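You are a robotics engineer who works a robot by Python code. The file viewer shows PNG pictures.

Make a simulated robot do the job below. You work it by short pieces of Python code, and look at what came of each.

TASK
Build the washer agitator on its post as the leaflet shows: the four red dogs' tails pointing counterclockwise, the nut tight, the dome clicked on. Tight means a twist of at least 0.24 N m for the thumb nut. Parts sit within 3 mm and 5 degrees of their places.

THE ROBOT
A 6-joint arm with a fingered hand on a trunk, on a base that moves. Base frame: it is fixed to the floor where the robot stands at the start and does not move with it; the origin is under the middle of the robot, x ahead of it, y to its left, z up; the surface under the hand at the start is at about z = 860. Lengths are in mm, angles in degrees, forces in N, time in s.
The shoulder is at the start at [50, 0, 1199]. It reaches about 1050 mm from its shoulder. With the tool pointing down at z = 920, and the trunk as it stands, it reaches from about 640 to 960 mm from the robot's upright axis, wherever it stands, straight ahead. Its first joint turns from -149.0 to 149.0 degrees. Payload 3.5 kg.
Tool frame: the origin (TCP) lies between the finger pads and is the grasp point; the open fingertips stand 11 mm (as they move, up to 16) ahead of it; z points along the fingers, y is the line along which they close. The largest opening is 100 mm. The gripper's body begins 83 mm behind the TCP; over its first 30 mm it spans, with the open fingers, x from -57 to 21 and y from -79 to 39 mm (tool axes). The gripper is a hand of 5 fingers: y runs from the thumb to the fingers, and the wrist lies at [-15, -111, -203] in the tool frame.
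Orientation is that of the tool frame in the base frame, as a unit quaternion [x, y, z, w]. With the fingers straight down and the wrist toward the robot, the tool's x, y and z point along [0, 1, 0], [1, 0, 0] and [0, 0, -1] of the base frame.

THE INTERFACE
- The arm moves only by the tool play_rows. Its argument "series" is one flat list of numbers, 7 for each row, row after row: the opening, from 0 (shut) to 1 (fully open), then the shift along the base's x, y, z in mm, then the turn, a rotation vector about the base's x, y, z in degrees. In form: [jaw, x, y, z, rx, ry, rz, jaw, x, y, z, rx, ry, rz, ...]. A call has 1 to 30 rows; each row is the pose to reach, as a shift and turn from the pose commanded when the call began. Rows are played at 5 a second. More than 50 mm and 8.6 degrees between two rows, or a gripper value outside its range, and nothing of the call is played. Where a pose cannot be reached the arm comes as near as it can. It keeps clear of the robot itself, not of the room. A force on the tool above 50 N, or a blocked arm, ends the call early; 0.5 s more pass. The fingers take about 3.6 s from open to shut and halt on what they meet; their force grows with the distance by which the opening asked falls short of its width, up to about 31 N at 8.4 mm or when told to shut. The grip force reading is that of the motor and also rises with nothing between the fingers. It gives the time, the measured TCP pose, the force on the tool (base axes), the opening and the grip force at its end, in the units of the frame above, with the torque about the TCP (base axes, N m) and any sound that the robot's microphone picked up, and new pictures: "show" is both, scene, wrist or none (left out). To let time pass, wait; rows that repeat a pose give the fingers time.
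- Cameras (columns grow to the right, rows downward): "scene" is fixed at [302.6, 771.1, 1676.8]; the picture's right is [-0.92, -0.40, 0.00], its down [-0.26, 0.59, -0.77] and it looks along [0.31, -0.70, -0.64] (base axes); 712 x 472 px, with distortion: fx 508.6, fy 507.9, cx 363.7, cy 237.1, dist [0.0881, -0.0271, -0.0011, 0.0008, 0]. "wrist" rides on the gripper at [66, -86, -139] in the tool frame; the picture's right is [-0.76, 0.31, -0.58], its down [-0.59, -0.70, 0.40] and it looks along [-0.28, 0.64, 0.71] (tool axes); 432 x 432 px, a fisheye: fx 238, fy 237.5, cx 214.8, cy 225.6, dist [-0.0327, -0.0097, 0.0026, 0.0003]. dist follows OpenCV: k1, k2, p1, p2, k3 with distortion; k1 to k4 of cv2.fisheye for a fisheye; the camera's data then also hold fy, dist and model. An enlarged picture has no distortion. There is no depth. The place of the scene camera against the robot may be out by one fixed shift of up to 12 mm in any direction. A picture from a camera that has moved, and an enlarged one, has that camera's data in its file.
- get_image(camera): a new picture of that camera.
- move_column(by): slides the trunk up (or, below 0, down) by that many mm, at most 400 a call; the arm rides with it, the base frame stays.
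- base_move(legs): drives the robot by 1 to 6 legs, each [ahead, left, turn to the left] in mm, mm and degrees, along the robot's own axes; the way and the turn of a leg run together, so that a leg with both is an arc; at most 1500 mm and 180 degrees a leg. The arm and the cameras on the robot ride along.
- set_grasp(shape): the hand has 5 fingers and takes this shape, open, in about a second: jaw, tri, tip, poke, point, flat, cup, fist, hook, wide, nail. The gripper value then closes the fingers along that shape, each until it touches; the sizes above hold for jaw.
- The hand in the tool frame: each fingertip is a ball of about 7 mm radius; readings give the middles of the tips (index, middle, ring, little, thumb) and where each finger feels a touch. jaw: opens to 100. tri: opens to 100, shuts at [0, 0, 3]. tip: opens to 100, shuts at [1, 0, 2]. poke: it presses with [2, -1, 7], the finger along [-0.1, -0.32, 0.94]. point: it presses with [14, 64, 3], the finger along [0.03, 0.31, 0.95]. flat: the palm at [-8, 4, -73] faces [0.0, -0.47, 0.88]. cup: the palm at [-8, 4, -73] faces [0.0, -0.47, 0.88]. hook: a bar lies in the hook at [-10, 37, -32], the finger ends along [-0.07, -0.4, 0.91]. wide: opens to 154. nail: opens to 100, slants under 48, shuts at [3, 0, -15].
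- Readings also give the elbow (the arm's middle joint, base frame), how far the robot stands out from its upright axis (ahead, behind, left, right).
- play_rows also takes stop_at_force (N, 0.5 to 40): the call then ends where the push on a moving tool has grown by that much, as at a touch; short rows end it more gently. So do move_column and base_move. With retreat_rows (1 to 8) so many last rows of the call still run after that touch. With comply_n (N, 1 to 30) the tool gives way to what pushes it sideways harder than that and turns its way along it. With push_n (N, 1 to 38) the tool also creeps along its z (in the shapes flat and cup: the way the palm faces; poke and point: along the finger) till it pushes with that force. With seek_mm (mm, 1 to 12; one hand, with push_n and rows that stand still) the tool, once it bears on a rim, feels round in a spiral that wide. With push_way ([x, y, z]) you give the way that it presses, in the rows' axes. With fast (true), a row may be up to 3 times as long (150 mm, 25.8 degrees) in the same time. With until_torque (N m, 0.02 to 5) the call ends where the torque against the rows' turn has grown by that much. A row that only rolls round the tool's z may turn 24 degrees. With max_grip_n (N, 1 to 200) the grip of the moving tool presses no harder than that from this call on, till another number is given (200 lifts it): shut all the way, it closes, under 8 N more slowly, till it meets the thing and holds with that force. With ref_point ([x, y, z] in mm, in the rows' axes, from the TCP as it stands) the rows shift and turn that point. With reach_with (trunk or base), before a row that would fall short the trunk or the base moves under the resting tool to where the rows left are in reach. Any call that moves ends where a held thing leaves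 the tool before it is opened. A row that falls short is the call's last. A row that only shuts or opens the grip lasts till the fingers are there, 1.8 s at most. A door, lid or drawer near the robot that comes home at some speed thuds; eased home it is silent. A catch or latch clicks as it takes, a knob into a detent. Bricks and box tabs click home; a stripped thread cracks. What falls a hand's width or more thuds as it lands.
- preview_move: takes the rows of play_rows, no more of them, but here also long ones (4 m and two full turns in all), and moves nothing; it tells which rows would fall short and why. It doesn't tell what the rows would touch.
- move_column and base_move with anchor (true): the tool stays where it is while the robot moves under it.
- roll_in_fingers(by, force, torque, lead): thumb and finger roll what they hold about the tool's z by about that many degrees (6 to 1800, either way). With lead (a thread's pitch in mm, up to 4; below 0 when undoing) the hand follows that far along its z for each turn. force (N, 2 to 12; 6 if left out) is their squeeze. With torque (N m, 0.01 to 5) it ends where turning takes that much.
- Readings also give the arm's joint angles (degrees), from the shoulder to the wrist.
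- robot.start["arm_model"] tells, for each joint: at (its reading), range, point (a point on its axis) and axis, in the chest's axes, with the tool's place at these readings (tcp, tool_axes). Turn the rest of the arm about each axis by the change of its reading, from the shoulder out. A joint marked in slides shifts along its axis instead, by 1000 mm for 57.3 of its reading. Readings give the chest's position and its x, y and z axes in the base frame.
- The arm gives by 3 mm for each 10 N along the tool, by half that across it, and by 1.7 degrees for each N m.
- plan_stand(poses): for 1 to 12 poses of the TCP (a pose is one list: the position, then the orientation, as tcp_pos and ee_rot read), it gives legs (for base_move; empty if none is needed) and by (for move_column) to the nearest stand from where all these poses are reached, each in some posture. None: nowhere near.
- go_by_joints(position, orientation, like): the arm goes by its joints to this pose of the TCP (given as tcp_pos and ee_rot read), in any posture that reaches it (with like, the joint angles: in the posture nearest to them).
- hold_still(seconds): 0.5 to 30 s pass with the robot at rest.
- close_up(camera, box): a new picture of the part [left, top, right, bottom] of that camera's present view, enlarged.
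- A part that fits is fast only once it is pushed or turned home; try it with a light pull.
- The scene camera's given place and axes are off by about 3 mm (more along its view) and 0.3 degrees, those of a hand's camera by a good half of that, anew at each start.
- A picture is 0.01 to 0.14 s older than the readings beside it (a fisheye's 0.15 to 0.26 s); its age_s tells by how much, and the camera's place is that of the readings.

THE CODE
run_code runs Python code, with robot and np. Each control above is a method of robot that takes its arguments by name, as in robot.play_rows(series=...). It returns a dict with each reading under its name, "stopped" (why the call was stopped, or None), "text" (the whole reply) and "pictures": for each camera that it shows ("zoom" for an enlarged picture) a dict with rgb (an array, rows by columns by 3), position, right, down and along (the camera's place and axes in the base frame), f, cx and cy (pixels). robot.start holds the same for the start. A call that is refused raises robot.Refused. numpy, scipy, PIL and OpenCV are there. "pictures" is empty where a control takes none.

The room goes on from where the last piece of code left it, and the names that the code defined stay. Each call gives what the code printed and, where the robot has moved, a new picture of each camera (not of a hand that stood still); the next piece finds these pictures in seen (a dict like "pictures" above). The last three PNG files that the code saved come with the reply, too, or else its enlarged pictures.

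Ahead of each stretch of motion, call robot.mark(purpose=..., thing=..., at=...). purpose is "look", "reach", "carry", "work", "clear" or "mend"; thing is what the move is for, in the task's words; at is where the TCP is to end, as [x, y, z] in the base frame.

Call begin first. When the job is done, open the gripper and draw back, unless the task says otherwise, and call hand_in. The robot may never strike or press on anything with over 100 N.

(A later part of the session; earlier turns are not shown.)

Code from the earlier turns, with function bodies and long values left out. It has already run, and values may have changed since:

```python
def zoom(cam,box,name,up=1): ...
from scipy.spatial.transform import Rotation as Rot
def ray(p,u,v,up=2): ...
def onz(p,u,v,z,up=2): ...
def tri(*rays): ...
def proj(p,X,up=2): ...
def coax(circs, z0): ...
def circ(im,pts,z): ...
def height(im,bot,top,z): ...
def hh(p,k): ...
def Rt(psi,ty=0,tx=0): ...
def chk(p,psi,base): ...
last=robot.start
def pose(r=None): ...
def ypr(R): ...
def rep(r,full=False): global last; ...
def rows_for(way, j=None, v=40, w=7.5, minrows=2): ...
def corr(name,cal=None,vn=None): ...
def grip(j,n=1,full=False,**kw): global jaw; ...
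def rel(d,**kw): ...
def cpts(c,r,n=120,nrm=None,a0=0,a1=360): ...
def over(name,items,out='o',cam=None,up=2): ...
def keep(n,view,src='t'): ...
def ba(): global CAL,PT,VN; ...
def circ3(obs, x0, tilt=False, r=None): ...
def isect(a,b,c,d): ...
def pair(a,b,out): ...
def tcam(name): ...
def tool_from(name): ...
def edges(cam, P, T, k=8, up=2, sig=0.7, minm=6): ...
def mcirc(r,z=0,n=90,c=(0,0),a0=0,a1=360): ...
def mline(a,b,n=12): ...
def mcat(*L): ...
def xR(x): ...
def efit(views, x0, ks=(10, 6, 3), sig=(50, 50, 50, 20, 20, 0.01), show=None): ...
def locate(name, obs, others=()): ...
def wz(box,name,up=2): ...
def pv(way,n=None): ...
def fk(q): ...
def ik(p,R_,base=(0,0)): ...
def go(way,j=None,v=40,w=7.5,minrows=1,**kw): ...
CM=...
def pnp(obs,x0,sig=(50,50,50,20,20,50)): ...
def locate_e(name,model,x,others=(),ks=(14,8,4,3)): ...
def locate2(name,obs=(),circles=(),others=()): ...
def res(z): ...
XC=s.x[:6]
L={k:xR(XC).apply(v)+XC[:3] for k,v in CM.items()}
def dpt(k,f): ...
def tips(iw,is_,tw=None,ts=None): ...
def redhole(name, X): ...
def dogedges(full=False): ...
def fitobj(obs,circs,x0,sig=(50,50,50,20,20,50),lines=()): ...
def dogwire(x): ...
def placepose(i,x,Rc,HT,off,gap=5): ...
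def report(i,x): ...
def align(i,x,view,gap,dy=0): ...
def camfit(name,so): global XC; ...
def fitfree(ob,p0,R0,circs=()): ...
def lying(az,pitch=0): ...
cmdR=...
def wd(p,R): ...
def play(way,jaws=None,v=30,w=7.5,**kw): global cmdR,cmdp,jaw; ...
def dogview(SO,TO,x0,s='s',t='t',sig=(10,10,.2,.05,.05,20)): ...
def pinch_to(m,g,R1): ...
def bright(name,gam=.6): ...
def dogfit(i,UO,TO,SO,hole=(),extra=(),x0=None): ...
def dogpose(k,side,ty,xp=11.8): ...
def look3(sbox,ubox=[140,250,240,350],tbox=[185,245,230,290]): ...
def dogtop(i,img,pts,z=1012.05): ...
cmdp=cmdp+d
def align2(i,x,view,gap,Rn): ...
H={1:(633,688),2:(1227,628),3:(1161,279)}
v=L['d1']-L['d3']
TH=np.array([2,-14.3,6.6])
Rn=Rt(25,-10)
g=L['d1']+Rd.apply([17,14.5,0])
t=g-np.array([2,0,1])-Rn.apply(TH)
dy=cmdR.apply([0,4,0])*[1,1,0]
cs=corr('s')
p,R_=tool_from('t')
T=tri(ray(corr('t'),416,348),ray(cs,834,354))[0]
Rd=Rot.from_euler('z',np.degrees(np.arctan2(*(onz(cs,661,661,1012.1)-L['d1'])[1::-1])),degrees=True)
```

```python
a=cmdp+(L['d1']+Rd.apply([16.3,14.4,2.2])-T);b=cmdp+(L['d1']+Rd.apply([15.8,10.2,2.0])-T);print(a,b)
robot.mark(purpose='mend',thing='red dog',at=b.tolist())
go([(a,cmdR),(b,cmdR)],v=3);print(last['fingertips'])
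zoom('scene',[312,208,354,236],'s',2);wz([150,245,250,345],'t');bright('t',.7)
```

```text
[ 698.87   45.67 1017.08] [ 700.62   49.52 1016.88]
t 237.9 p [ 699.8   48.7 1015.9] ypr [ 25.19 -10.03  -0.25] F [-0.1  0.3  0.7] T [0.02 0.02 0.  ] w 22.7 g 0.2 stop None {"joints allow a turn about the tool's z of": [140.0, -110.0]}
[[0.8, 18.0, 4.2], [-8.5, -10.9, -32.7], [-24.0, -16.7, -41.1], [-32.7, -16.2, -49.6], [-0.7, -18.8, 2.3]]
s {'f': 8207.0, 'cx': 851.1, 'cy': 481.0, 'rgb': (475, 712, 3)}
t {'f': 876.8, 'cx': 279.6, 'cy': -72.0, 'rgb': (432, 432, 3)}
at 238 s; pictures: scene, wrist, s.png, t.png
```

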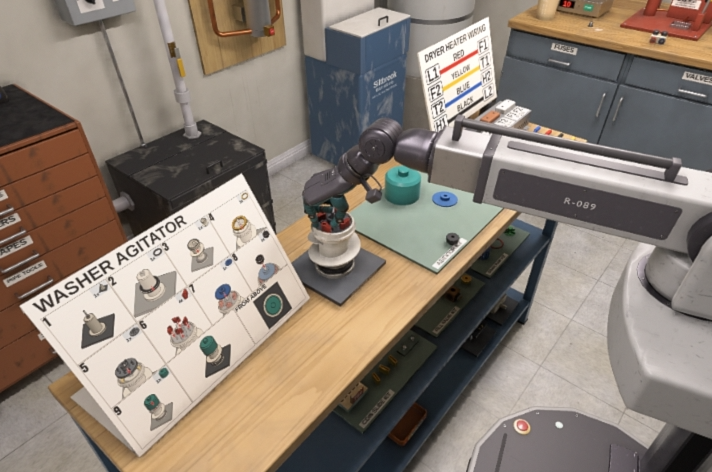

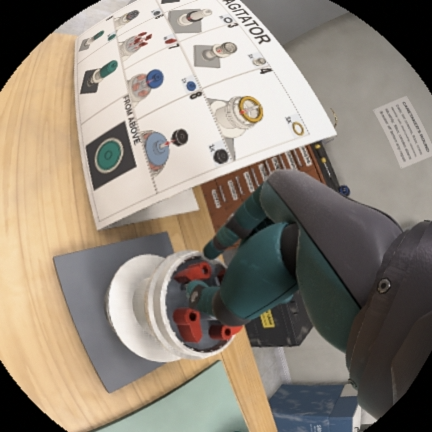

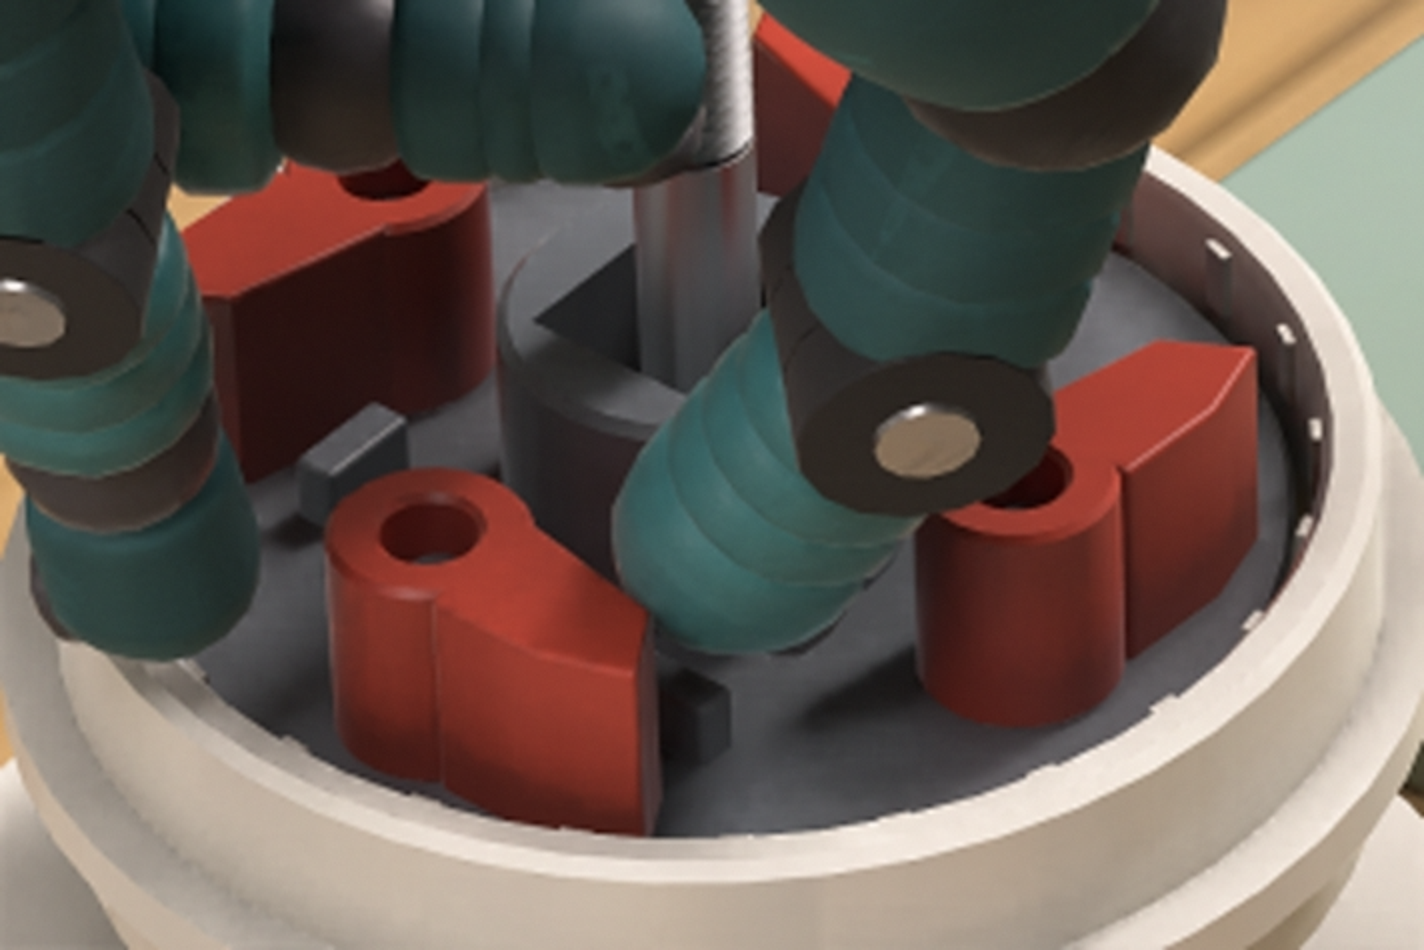

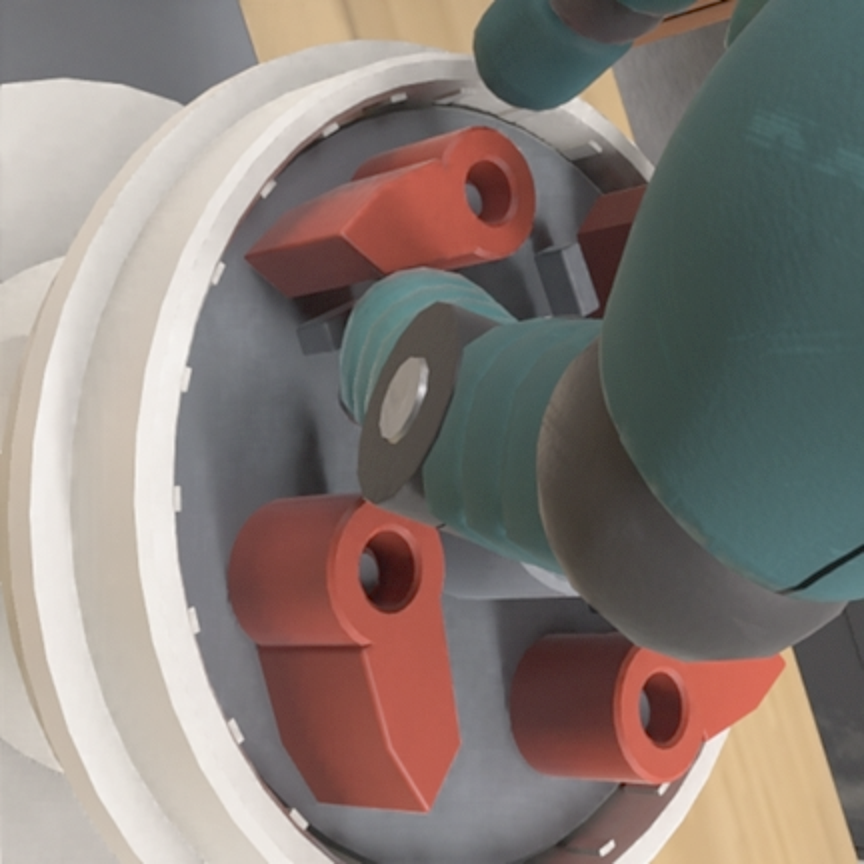

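```python
dogtop(1,'s',{'h':(430,528),'tip':(634,672),'c':(649,611)})
go((cmdp+Rd.apply([0,-1.1,0]),cmdR),minrows=3)
zoom('scene',[312,208,354,236],'s',2);
```

```text
{'h': [26.99, -0.24], 'tip': [30.36, 19.61], 'c': [25.03, 16.41]}
[('tip', 4.1, 20.14), ('c', 3.3, 16.77)]
t 238.7 p [ 701.2   49.5 1017.1] ypr [ 25.19 -10.03  -0.25] F [ 0.2 -0.9 -0.2] T [ 0.   -0.01  0.  ] w 22.7 g 0.1 stop None {'mean force': [-0.26, -0.56, 0.43], "joints allow a turn about the tool's z of": [140.0, -110.0]}
s {'f': 8207.0, 'cx': 851.1, 'cy': 481.0, 'rgb': (475, 712, 3)}
at 239 s; pictures: scene, wrist, s.png
```

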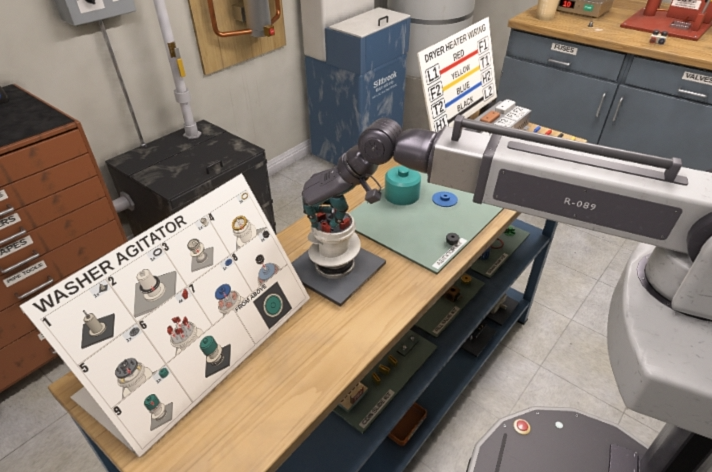

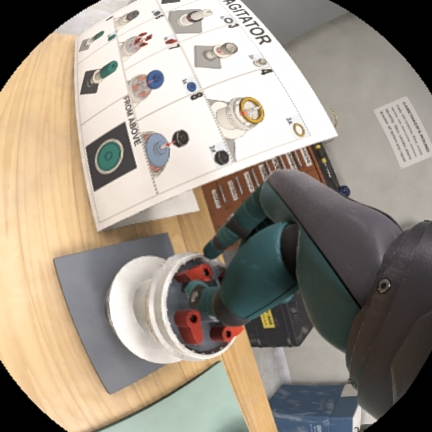

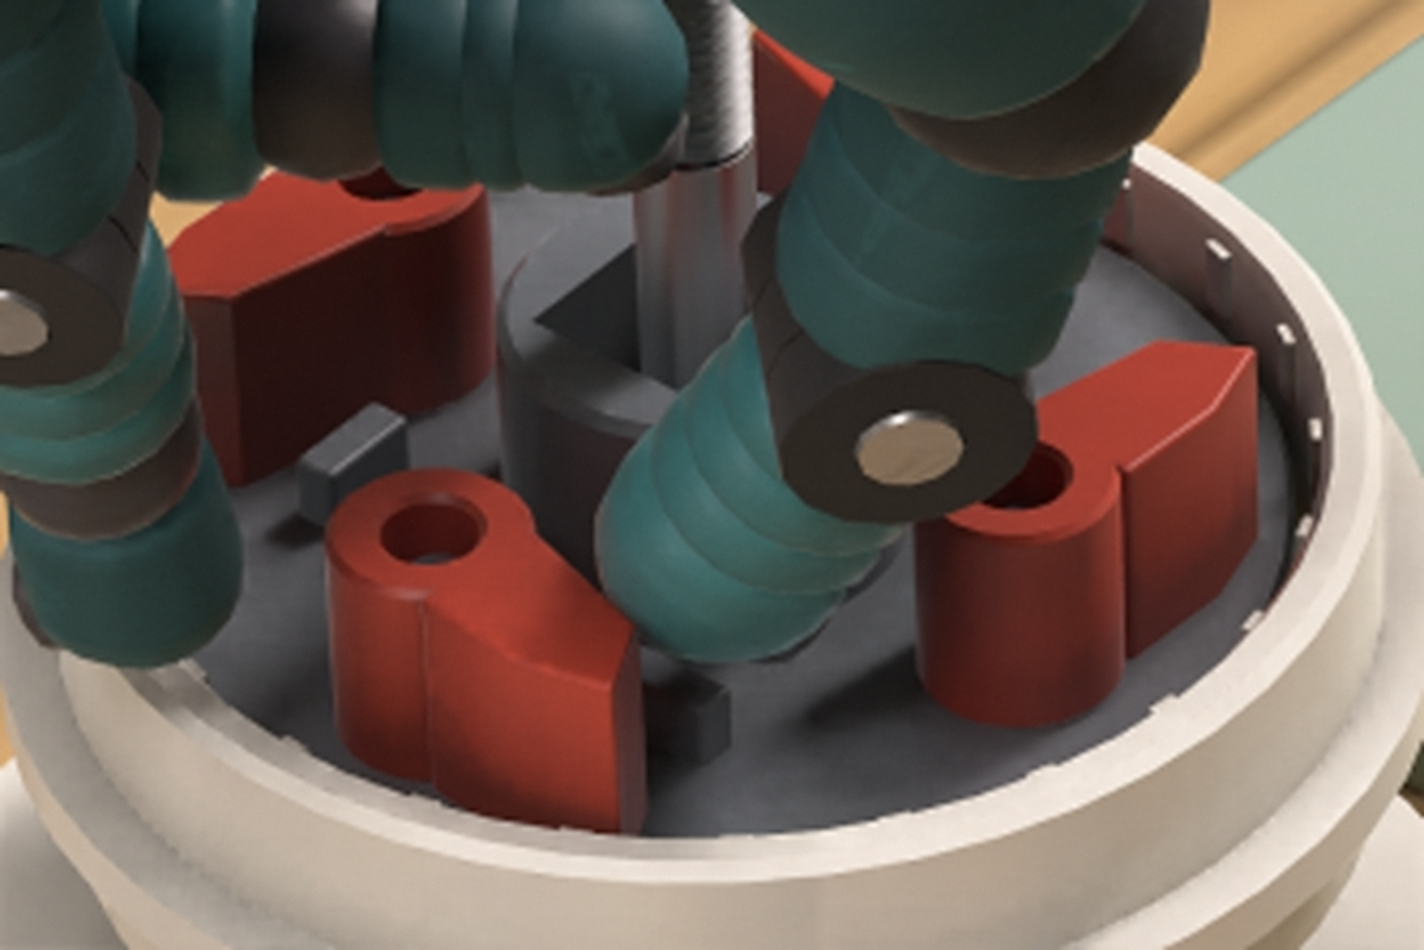

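```python
dogtop(1,'s',{'h':(431,529),'tip':(611,684),'c':(634,625)})
R1=Rt(22,0);t=PT['blue']+[0,0,-1.2]-np.array([1.5,-2,1.5])-R1.apply([2.2,4.0,6.8]);print(t)
d=Rd.apply([1,1.5,0])
way=[(cmdp+d+[0,0,6],cmdR),(cmdp+d+[-8,0,56],cmdR),([660,-40,1065],Rt(22,-8)),(t+[10,25,60],R1),(t+[0,0,16],R1)]
robot.mark(purpose='reach',thing='blue cover',at=t.tolist())
Y=rows_for(way,None,24,7.5,1);print((Y[:6,1:4]).round(1))
play(way,[(4,.40)],v=24)
rep(robot.hold_still(seconds=.5));print(last['fingertips'])
zoom('scene',[312,206,354,234],'c',2);zoom('scene',[422,180,467,210],'s',2);wz([135,220,245,330],'t');bright('t',.7)
```

```text
{'h': [27.03, -0.13], 'tip': [32.18, 19.22], 'c': [26.7, 16.56]}
[('tip', -1.2, 20.02), ('c', -2.3, 16.69)]
[ 542.37 -336.13  885.95]
[[ -1.4  -0.4   7.7]
 [ -4.   -0.8  23.2]
 [ -8.7  -5.5  41.4]
 [-14.6 -17.2  51.4]
 [-21.8 -36.3  52.9]
 [-29.6 -58.4  50.9]]
t 244.3 p [ 544.1 -337.7  902.7] ypr [21.92  0.13 -0.19] F [ 0.  -0.3  0.2] T [0.02 0.03 0.02] w 42.0 g 0.0 stop None {"joints allow a turn about the tool's z of": [200.0, -90.0]}
t 244.8 p [ 544.1 -337.7  902.8] ypr [21.92  0.13 -0.19] F [-0.4 -0.2  0.1] T [-0.01 -0.02  0.04] w 42.0 g 0.2 stop None {'mean force': [0.21, -0.11, 0.32]}
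[[0.2, 27.3, 4.7], [-8.5, -10.9, -32.7], [-24.0, -16.7, -41.1], [-32.7, -16.2, -49.6], [-0.1, -28.2, 2.6]]
c {'f': 8207.0, 'cx': 851.1, 'cy': 513.1, 'rgb': (475, 712, 3)}
s {'f': 8054.6, 'cx': -918.9, 'cy': 902.6, 'rgb': (475, 712, 3)}
t {'f': 827.6, 'cx': 315.7, 'cy': 20.4, 'rgb': (432, 432, 3)}
at 245 s; pictures: scene, wrist, c.png, s.png, t.png
```

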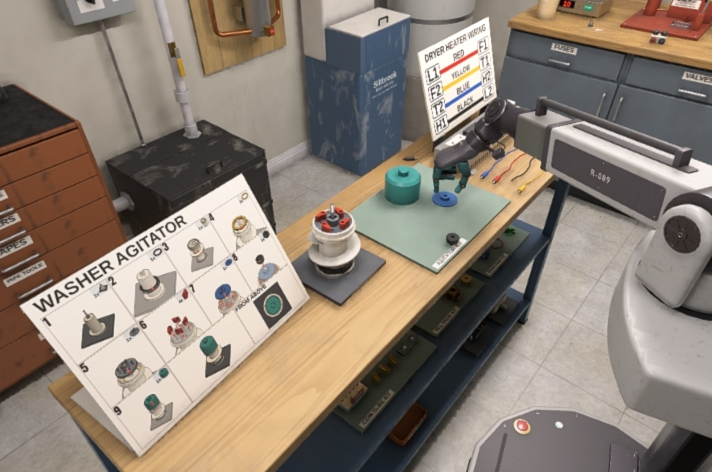

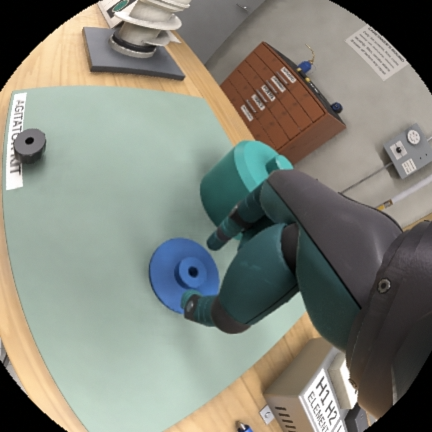

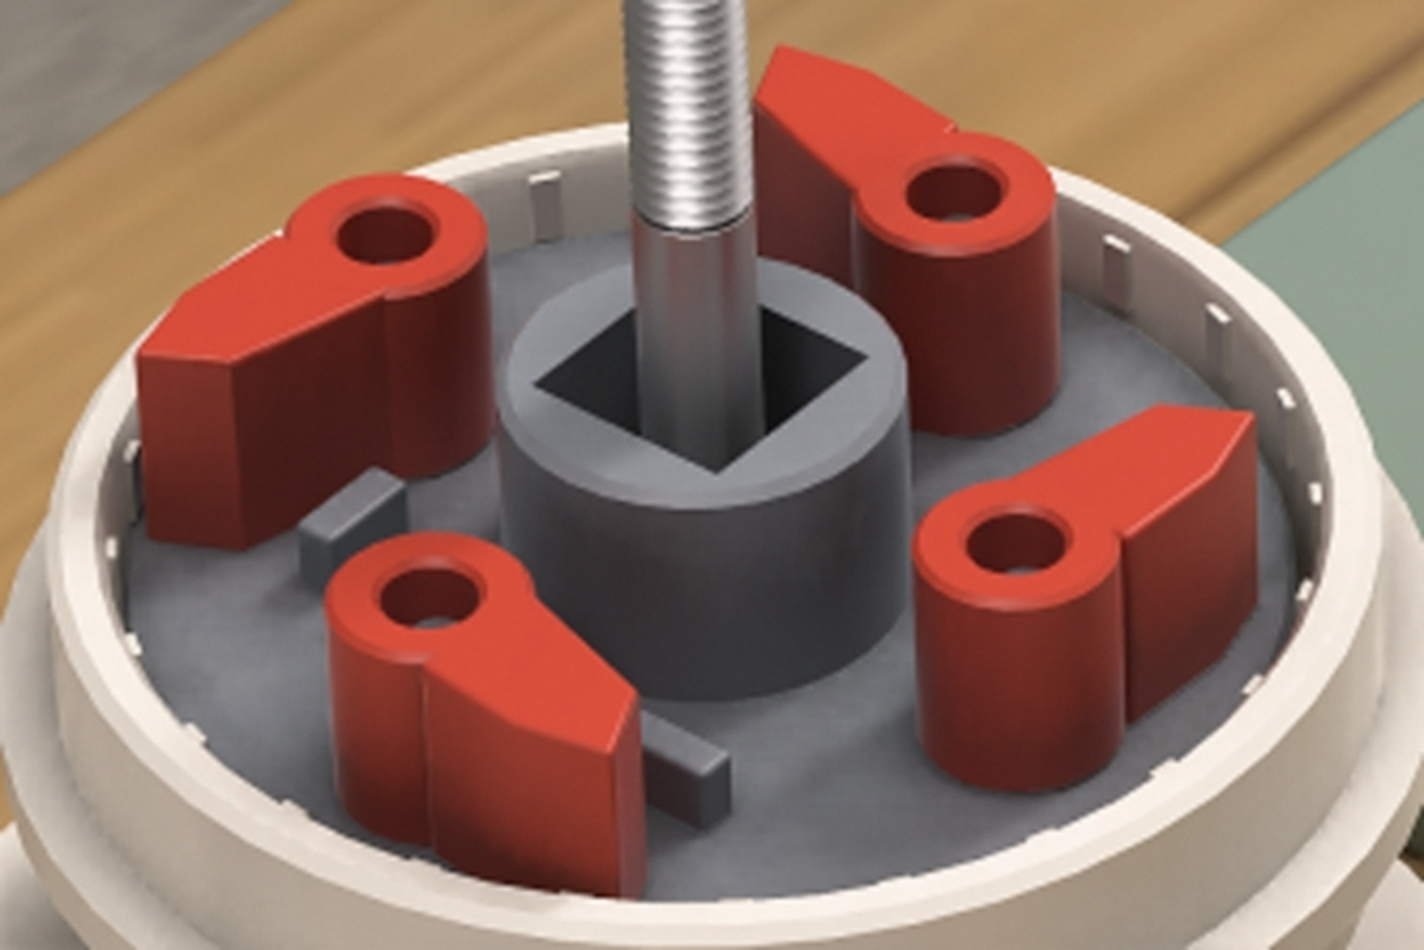

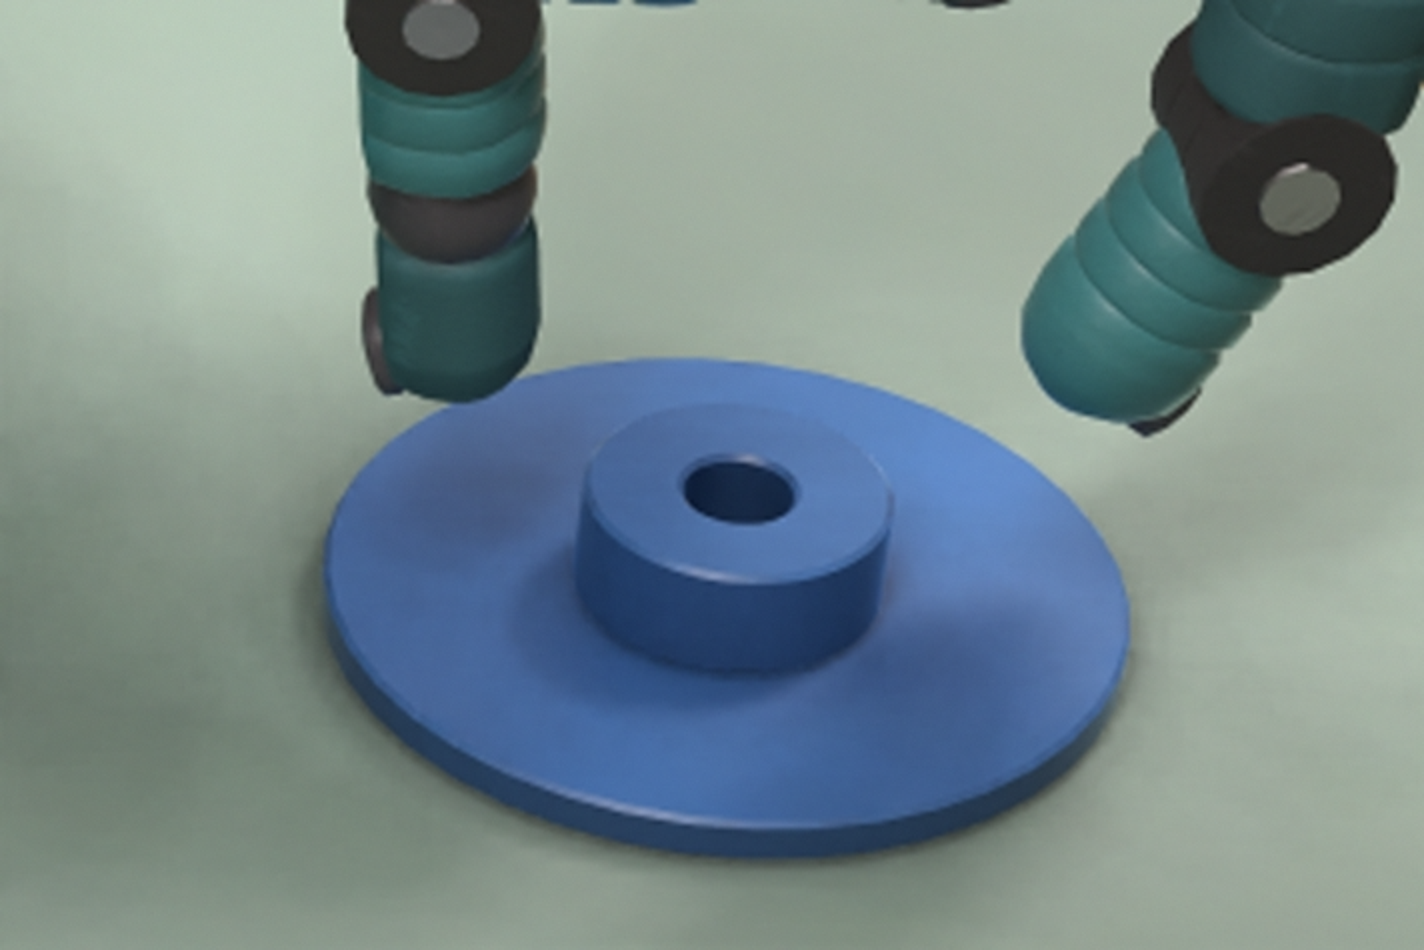

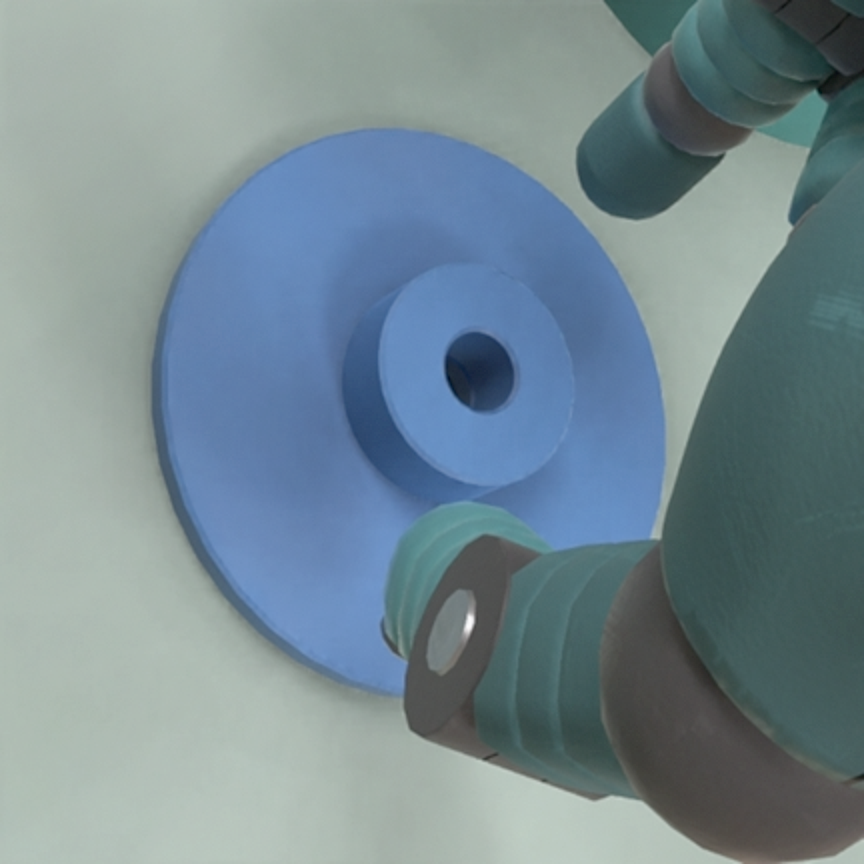

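```python
camfit('c',{'h0':(533,385),'h2':(869,356),'h3':(717,474)})
for i,P in {0:((385,230),(137,354),(232,362)),1:((431,593),(611,754),(636,692)),2:((1015,538),(1255,413),(1162,404)),3:((953,187),(778,45),(755,101))}.items(): dogtop(i,'c',dict(zip(('h','tip','c'),P)))
B=onz(corr('s'),739,488,881.85);print(B,PT['blue'])
locate2('t',[('t',B,(481,370))],[('t',np.r_[B[:2],871.4],34,[(385,127),(520,175),(640,320),(665,440),(270,165)])])
m=tips((634,160),(460,320),(460,578),(1108,335));print(cmdR.inv().apply(B-m))
```

```text
pnp [ 698.3    21.11 1013.47   -0.15   -0.1   -12.9 ] rms 0.26
{'h': [27.48, -0.62], 'tip': [31.74, 19.38], 'c': [26.23, 16.28]}
[('tip', 1.7, 20.45), ('c', 0.8, 16.95)]
{'h': [26.98, -0.18], 'tip': [32.64, 19.55], 'c': [26.85, 16.81]}
[('tip', -2.3, 20.52), ('c', -3.0, 16.98)]
{'h': [26.2, 0.09], 'tip': [30.47, 19.77], 'c': [25.05, 16.87]}
[('tip', 1.5, 20.14), ('c', 0.5, 16.82)]
{'h': [26.91, 0.51], 'tip': [32.12, 19.74], 'c': [26.35, 17.0]}
[('tip', -1.5, 19.93), ('c', -1.5, 16.5)]
[ 546.62 -335.04  881.85] [ 546.75 -334.6   881.85]
view [-0.2  -0.13  0.21  0.03 -0.09 -0.01] [-0.56  0.64  1.91 -2.71 -0.18  0.69 -0.34]
OFF [ 0.64 -3.28  2.93] [21.8   0.13 -0.26]
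I [ 570.13 -326.15  898.28] [-0.22  0.09 -0.21] [ 2.22 30.08  6.74]
T [ 519.78 -346.39  897.9 ] [ 0.04 -0.01  0.03] [  2.13 -24.18   6.88]
mid [ 544.96 -336.27  898.09] by PIN [ 544.32 -336.18  898.5 ]
[ 0.52  2.   16.24]
at 245 s; pictures: none, as the robot has not moved
```

```python
t=cmdp+cmdR.apply([0.3,-.8,18.2])
robot.mark(purpose='reach',thing='blue cover',at=t.tolist())
go((t,cmdR),v=4,stop_at_force=2)
grip(0,2,max_grip_n=8)
zoom('scene',[422,180,467,210],'s',2);wz([145,215,245,315],'t');bright('t',.7)
```

```text
t 247.0 p [ 543.9 -337.8  884.6] ypr [22.02  0.06 -0.1 ] F [-0.4 -0.6 -0.2] T [0.   0.05 0.01] w 42.1 g 0.0 stop stopped in row 7: the force on the tool changed by as much as was asked; the commanded pose now lies on the row's line, as far along as the tool got {"joints allow a turn about the tool's z of": [210.0, -100.0], 'stopped in row 7': "the force on the tool changed by as much as was asked; the commanded pose now lies on the row's line, as far along as the tool got"}
t 249.3 p [ 543.9 -337.8  884.6] ypr [22.02  0.06 -0.1 ] F [-0.3 -0.3  0.8] T [ 0.03  0.02 -0.01] w 23.7 g 7.9 stop None {'mean force': [-0.08, -0.06, 0.42], 'touch': [[0.7, 13.7, 4.1], None, None, None, [1.5, -11.1, 3.3]], "joints allow a turn about the tool's z of": [210.0, -100.0]}
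tips [[-0.2, 19.1, 3.8], [-8.6, -14.8, -41.6], [-23.0, -19.3, -48.8], [-30.8, -17.9, -60.5], [0.7, -15.8, 2.4]]
s {'f': 8054.6, 'cx': -918.9, 'cy': 902.6, 'rgb': (475, 712, 3)}
t {'f': 942.7, 'cx': 303.3, 'cy': 43.4, 'rgb': (432, 432, 3)}
at 249 s; pictures: scene, wrist, s.png, t.png
```

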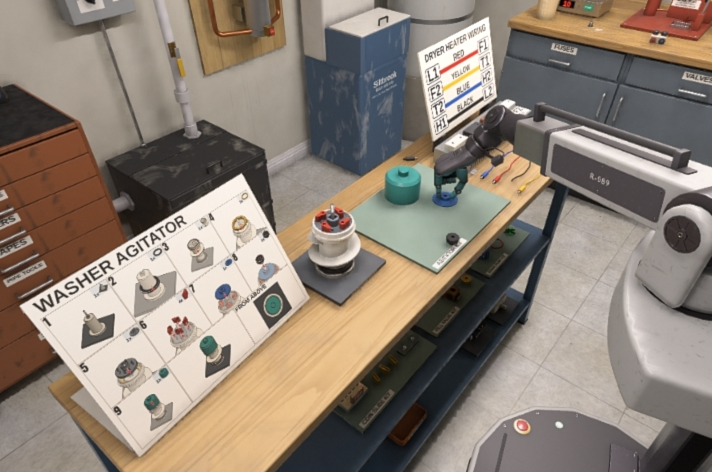

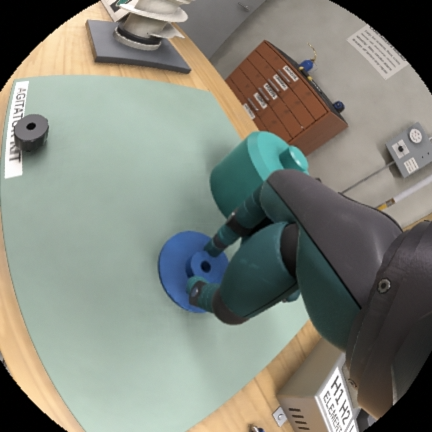

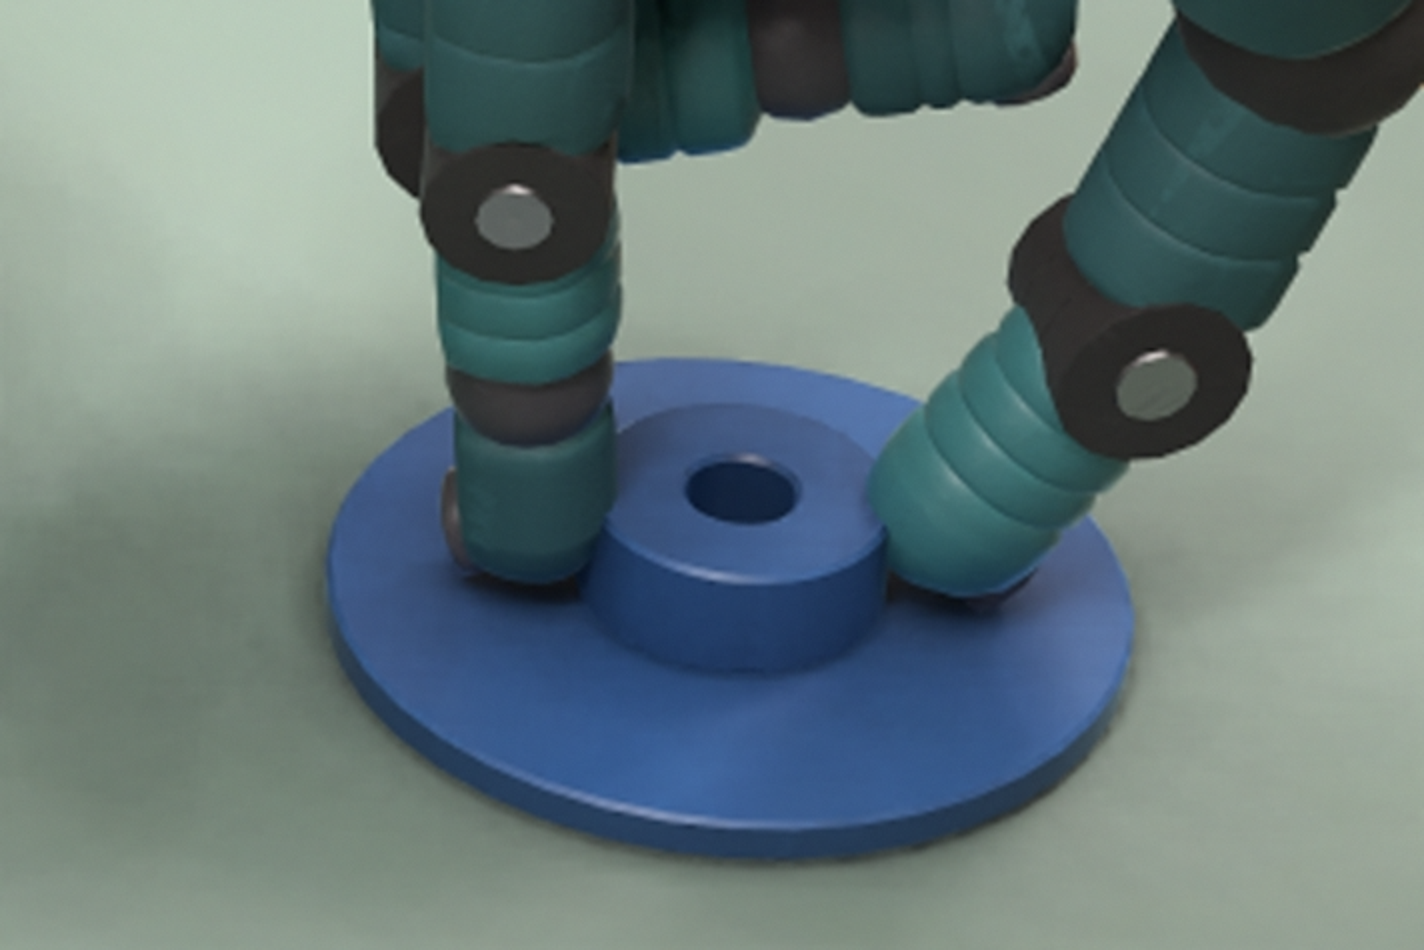

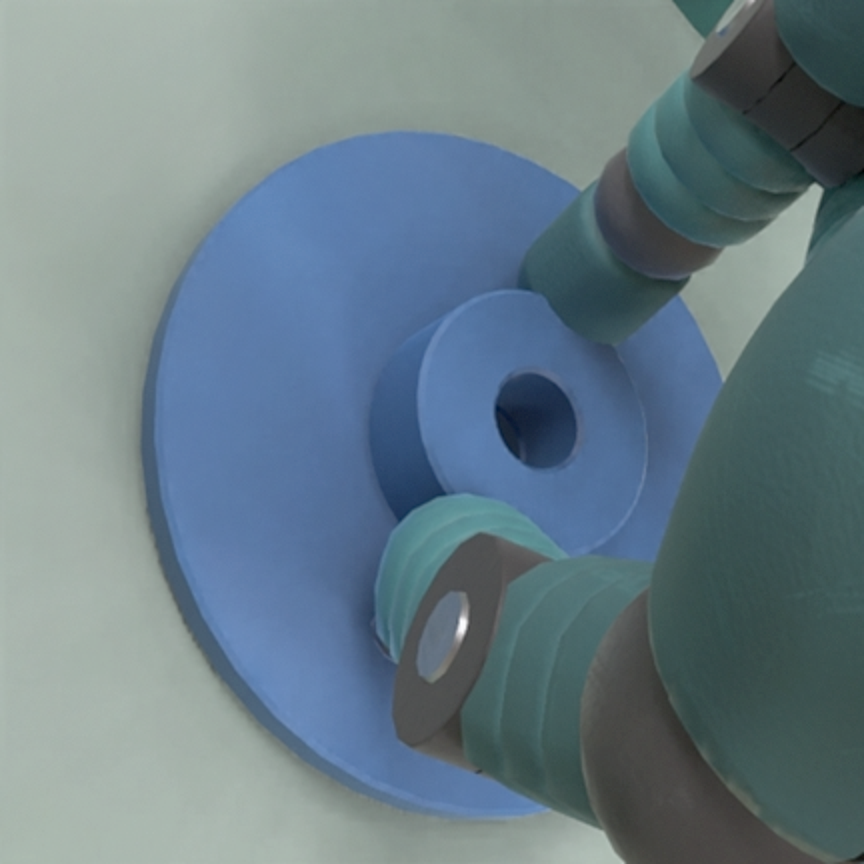

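```python
B=onz(corr('s'),741,488,881.85)
locate2('t',[('t',B,(538,420))],[('t',np.r_[B[:2],871.4],34,[(405,130),(530,159),(705,335),(270,178)])])
p,R_=tool_from('t');HB=R_.inv().apply(B-p);print('HB',HB,p-cmdp)
t=L['stud']+[0,0,13.6+6]-np.array([1,-1.2,2.5])-cmdR.apply(HB);print(t)
robot.mark(purpose='carry',thing='blue cover',at=(t-[0,0,39]).tolist())
rel([-2,3,30],v=12)
zoom('scene',[422,173,467,203],'s',2);wz([145,215,245,315],'t');bright('t',.7)
```

```text
view [-0.29  0.24 -0.48  0.01  0.11  0.01] [ 0.6  -0.24  0.69  0.24  0.55 -1.02]
HB [1.95 4.49 4.63] [ 1.46 -2.45  1.75]
[ 694.21   18.53 1068.8 ]
t 250.7 p [ 541.  -334.   912.7] ypr [22.02  0.03 -0.25] F [-0.4  1.  -0.3] T [-0.03  0.    0.02] w 23.5 g 8.1 stop None {'touch': [[-0.1, 14.7, 4.0], None, None, None, [1.7, -10.4, 2.6]], "joints allow a turn about the tool's z of": [200.0, -90.0]}
s {'f': 8033.3, 'cx': -914.9, 'cy': 1010.7, 'rgb': (475, 712, 3)}
t {'f': 942.7, 'cx': 303.3, 'cy': 43.4, 'rgb': (432, 432, 3)}
at 251 s; pictures: scene, wrist, s.png, t.png
```

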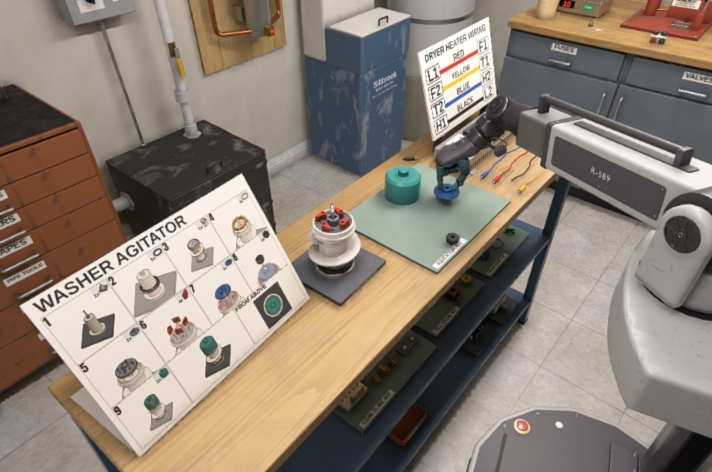

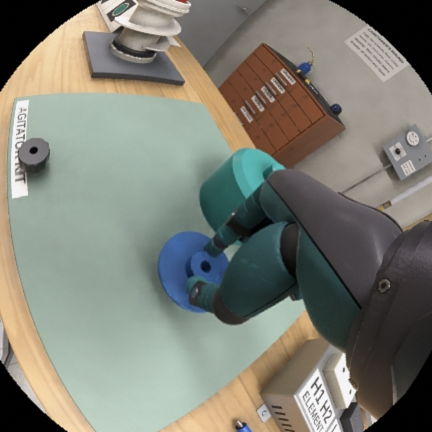

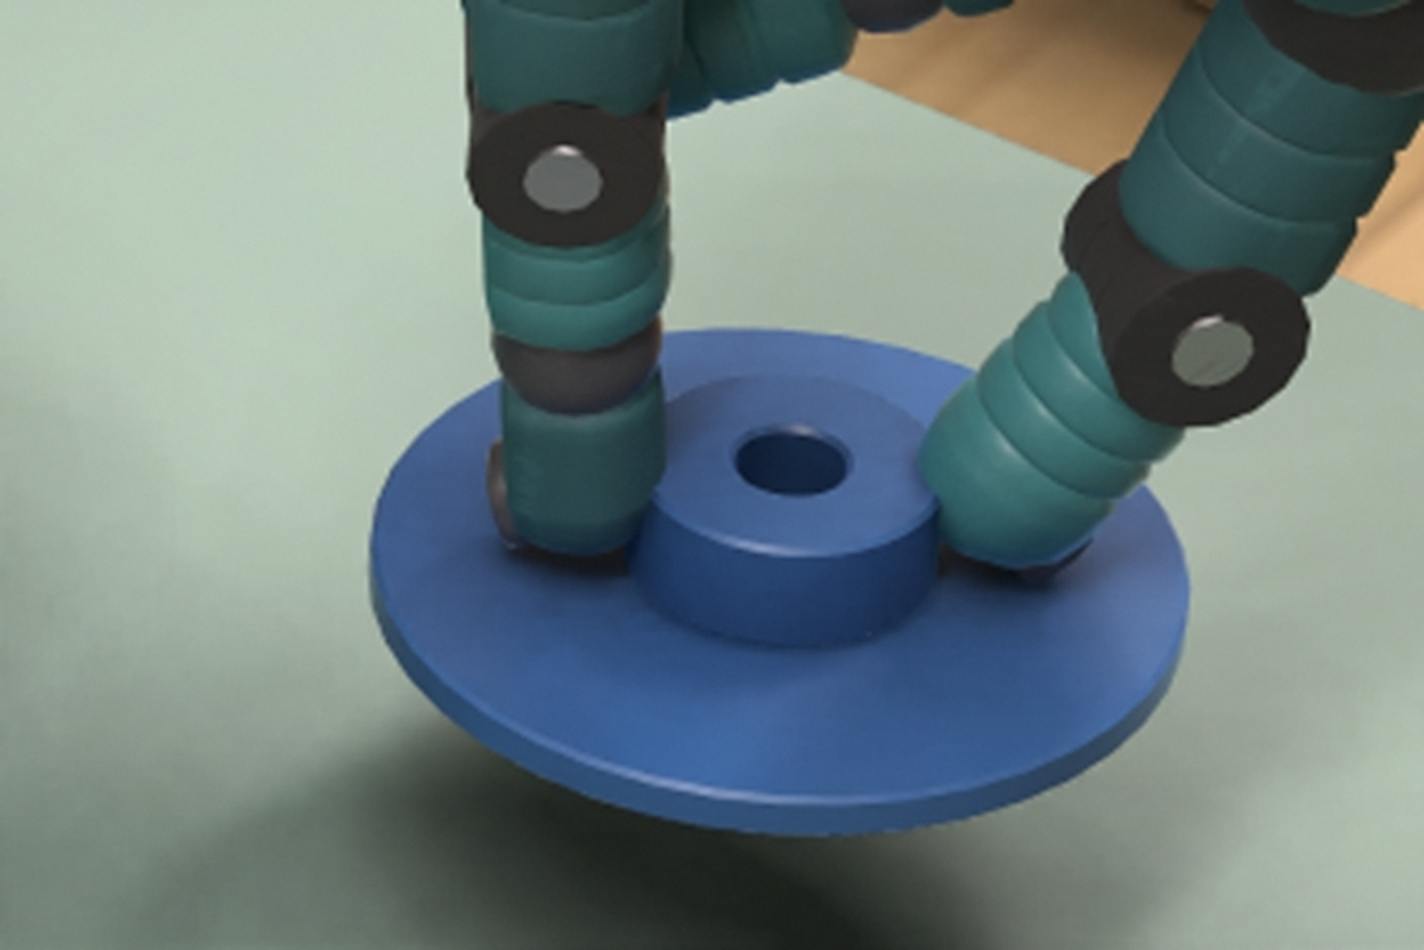

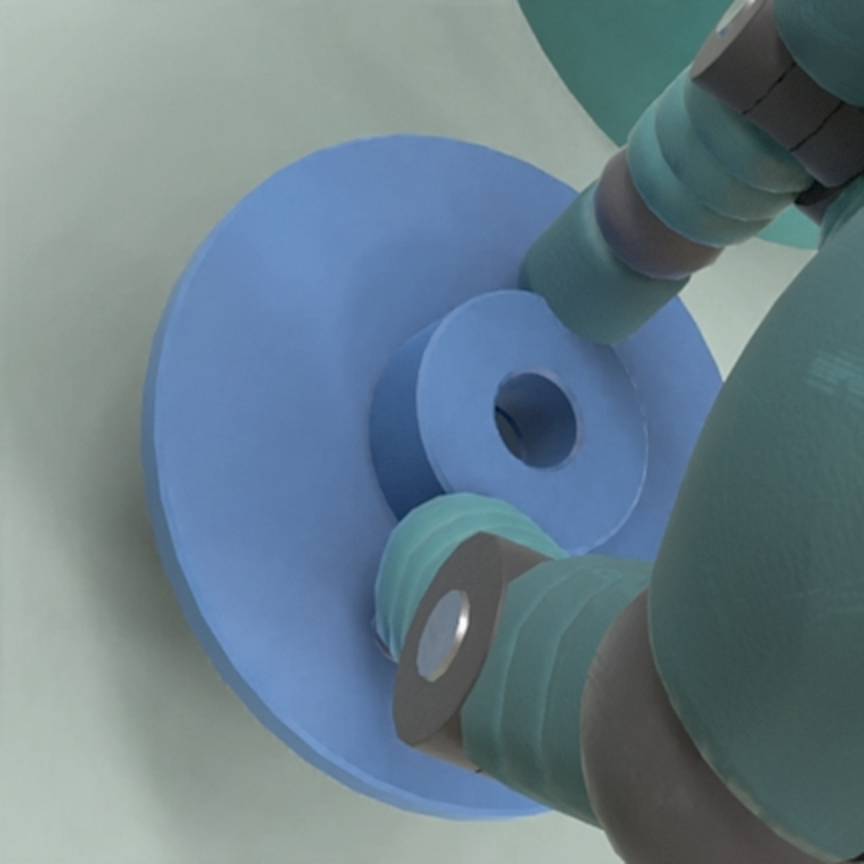

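```python
way=[([550,-300,960],cmdR),([640,-110,1068],cmdR),(t+[-4,-10,12],cmdR),(t,cmdR)]
play(way,v=22);rep(robot.hold_still(seconds=.5))
zoom('scene',[310,188,355,218],'s',2);wz([145,215,245,315],'t');bright('t',.7);wz([105,215,215,325],'u');bright('u',.8)
```

```text
t 256.1 p [ 695.    16.2 1068.1] ypr [22.02  0.13 -0.19] F [-0.2 -0.4 -0.5] T [0.02 0.01 0.06] w 22.4 g 7.5 stop None {'touch': [[0.5, 15.4, 4.3], None, None, None, [1.2, -10.7, 2.7]], "joints allow a turn about the tool's z of": [130.0, -40.0]}
t 256.6 p [ 694.9   16.5 1068.2] ypr [22.02 -0.03 -0.16] F [ 0.7  0.3 -0.6] T [0.03 0.02 0.01] w 22.4 g 7.8 stop None {'mean force': [-0.02, 0.34, -0.42], 'touch': [[-0.3, 15.2, 4.0], None, None, None, [1.1, -10.7, 2.6]]}
s {'f': 8033.3, 'cx': 848.1, 'cy': 776.0, 'rgb': (475, 712, 3)}
t {'f': 942.7, 'cx': 303.3, 'cy': 43.4, 'rgb': (432, 432, 3)}
u {'f': 794.9, 'cx': 430.9, 'cy': 39.5, 'rgb': (432, 432, 3)}
at 257 s; pictures: scene, wrist, s.png, t.png, u.png
```

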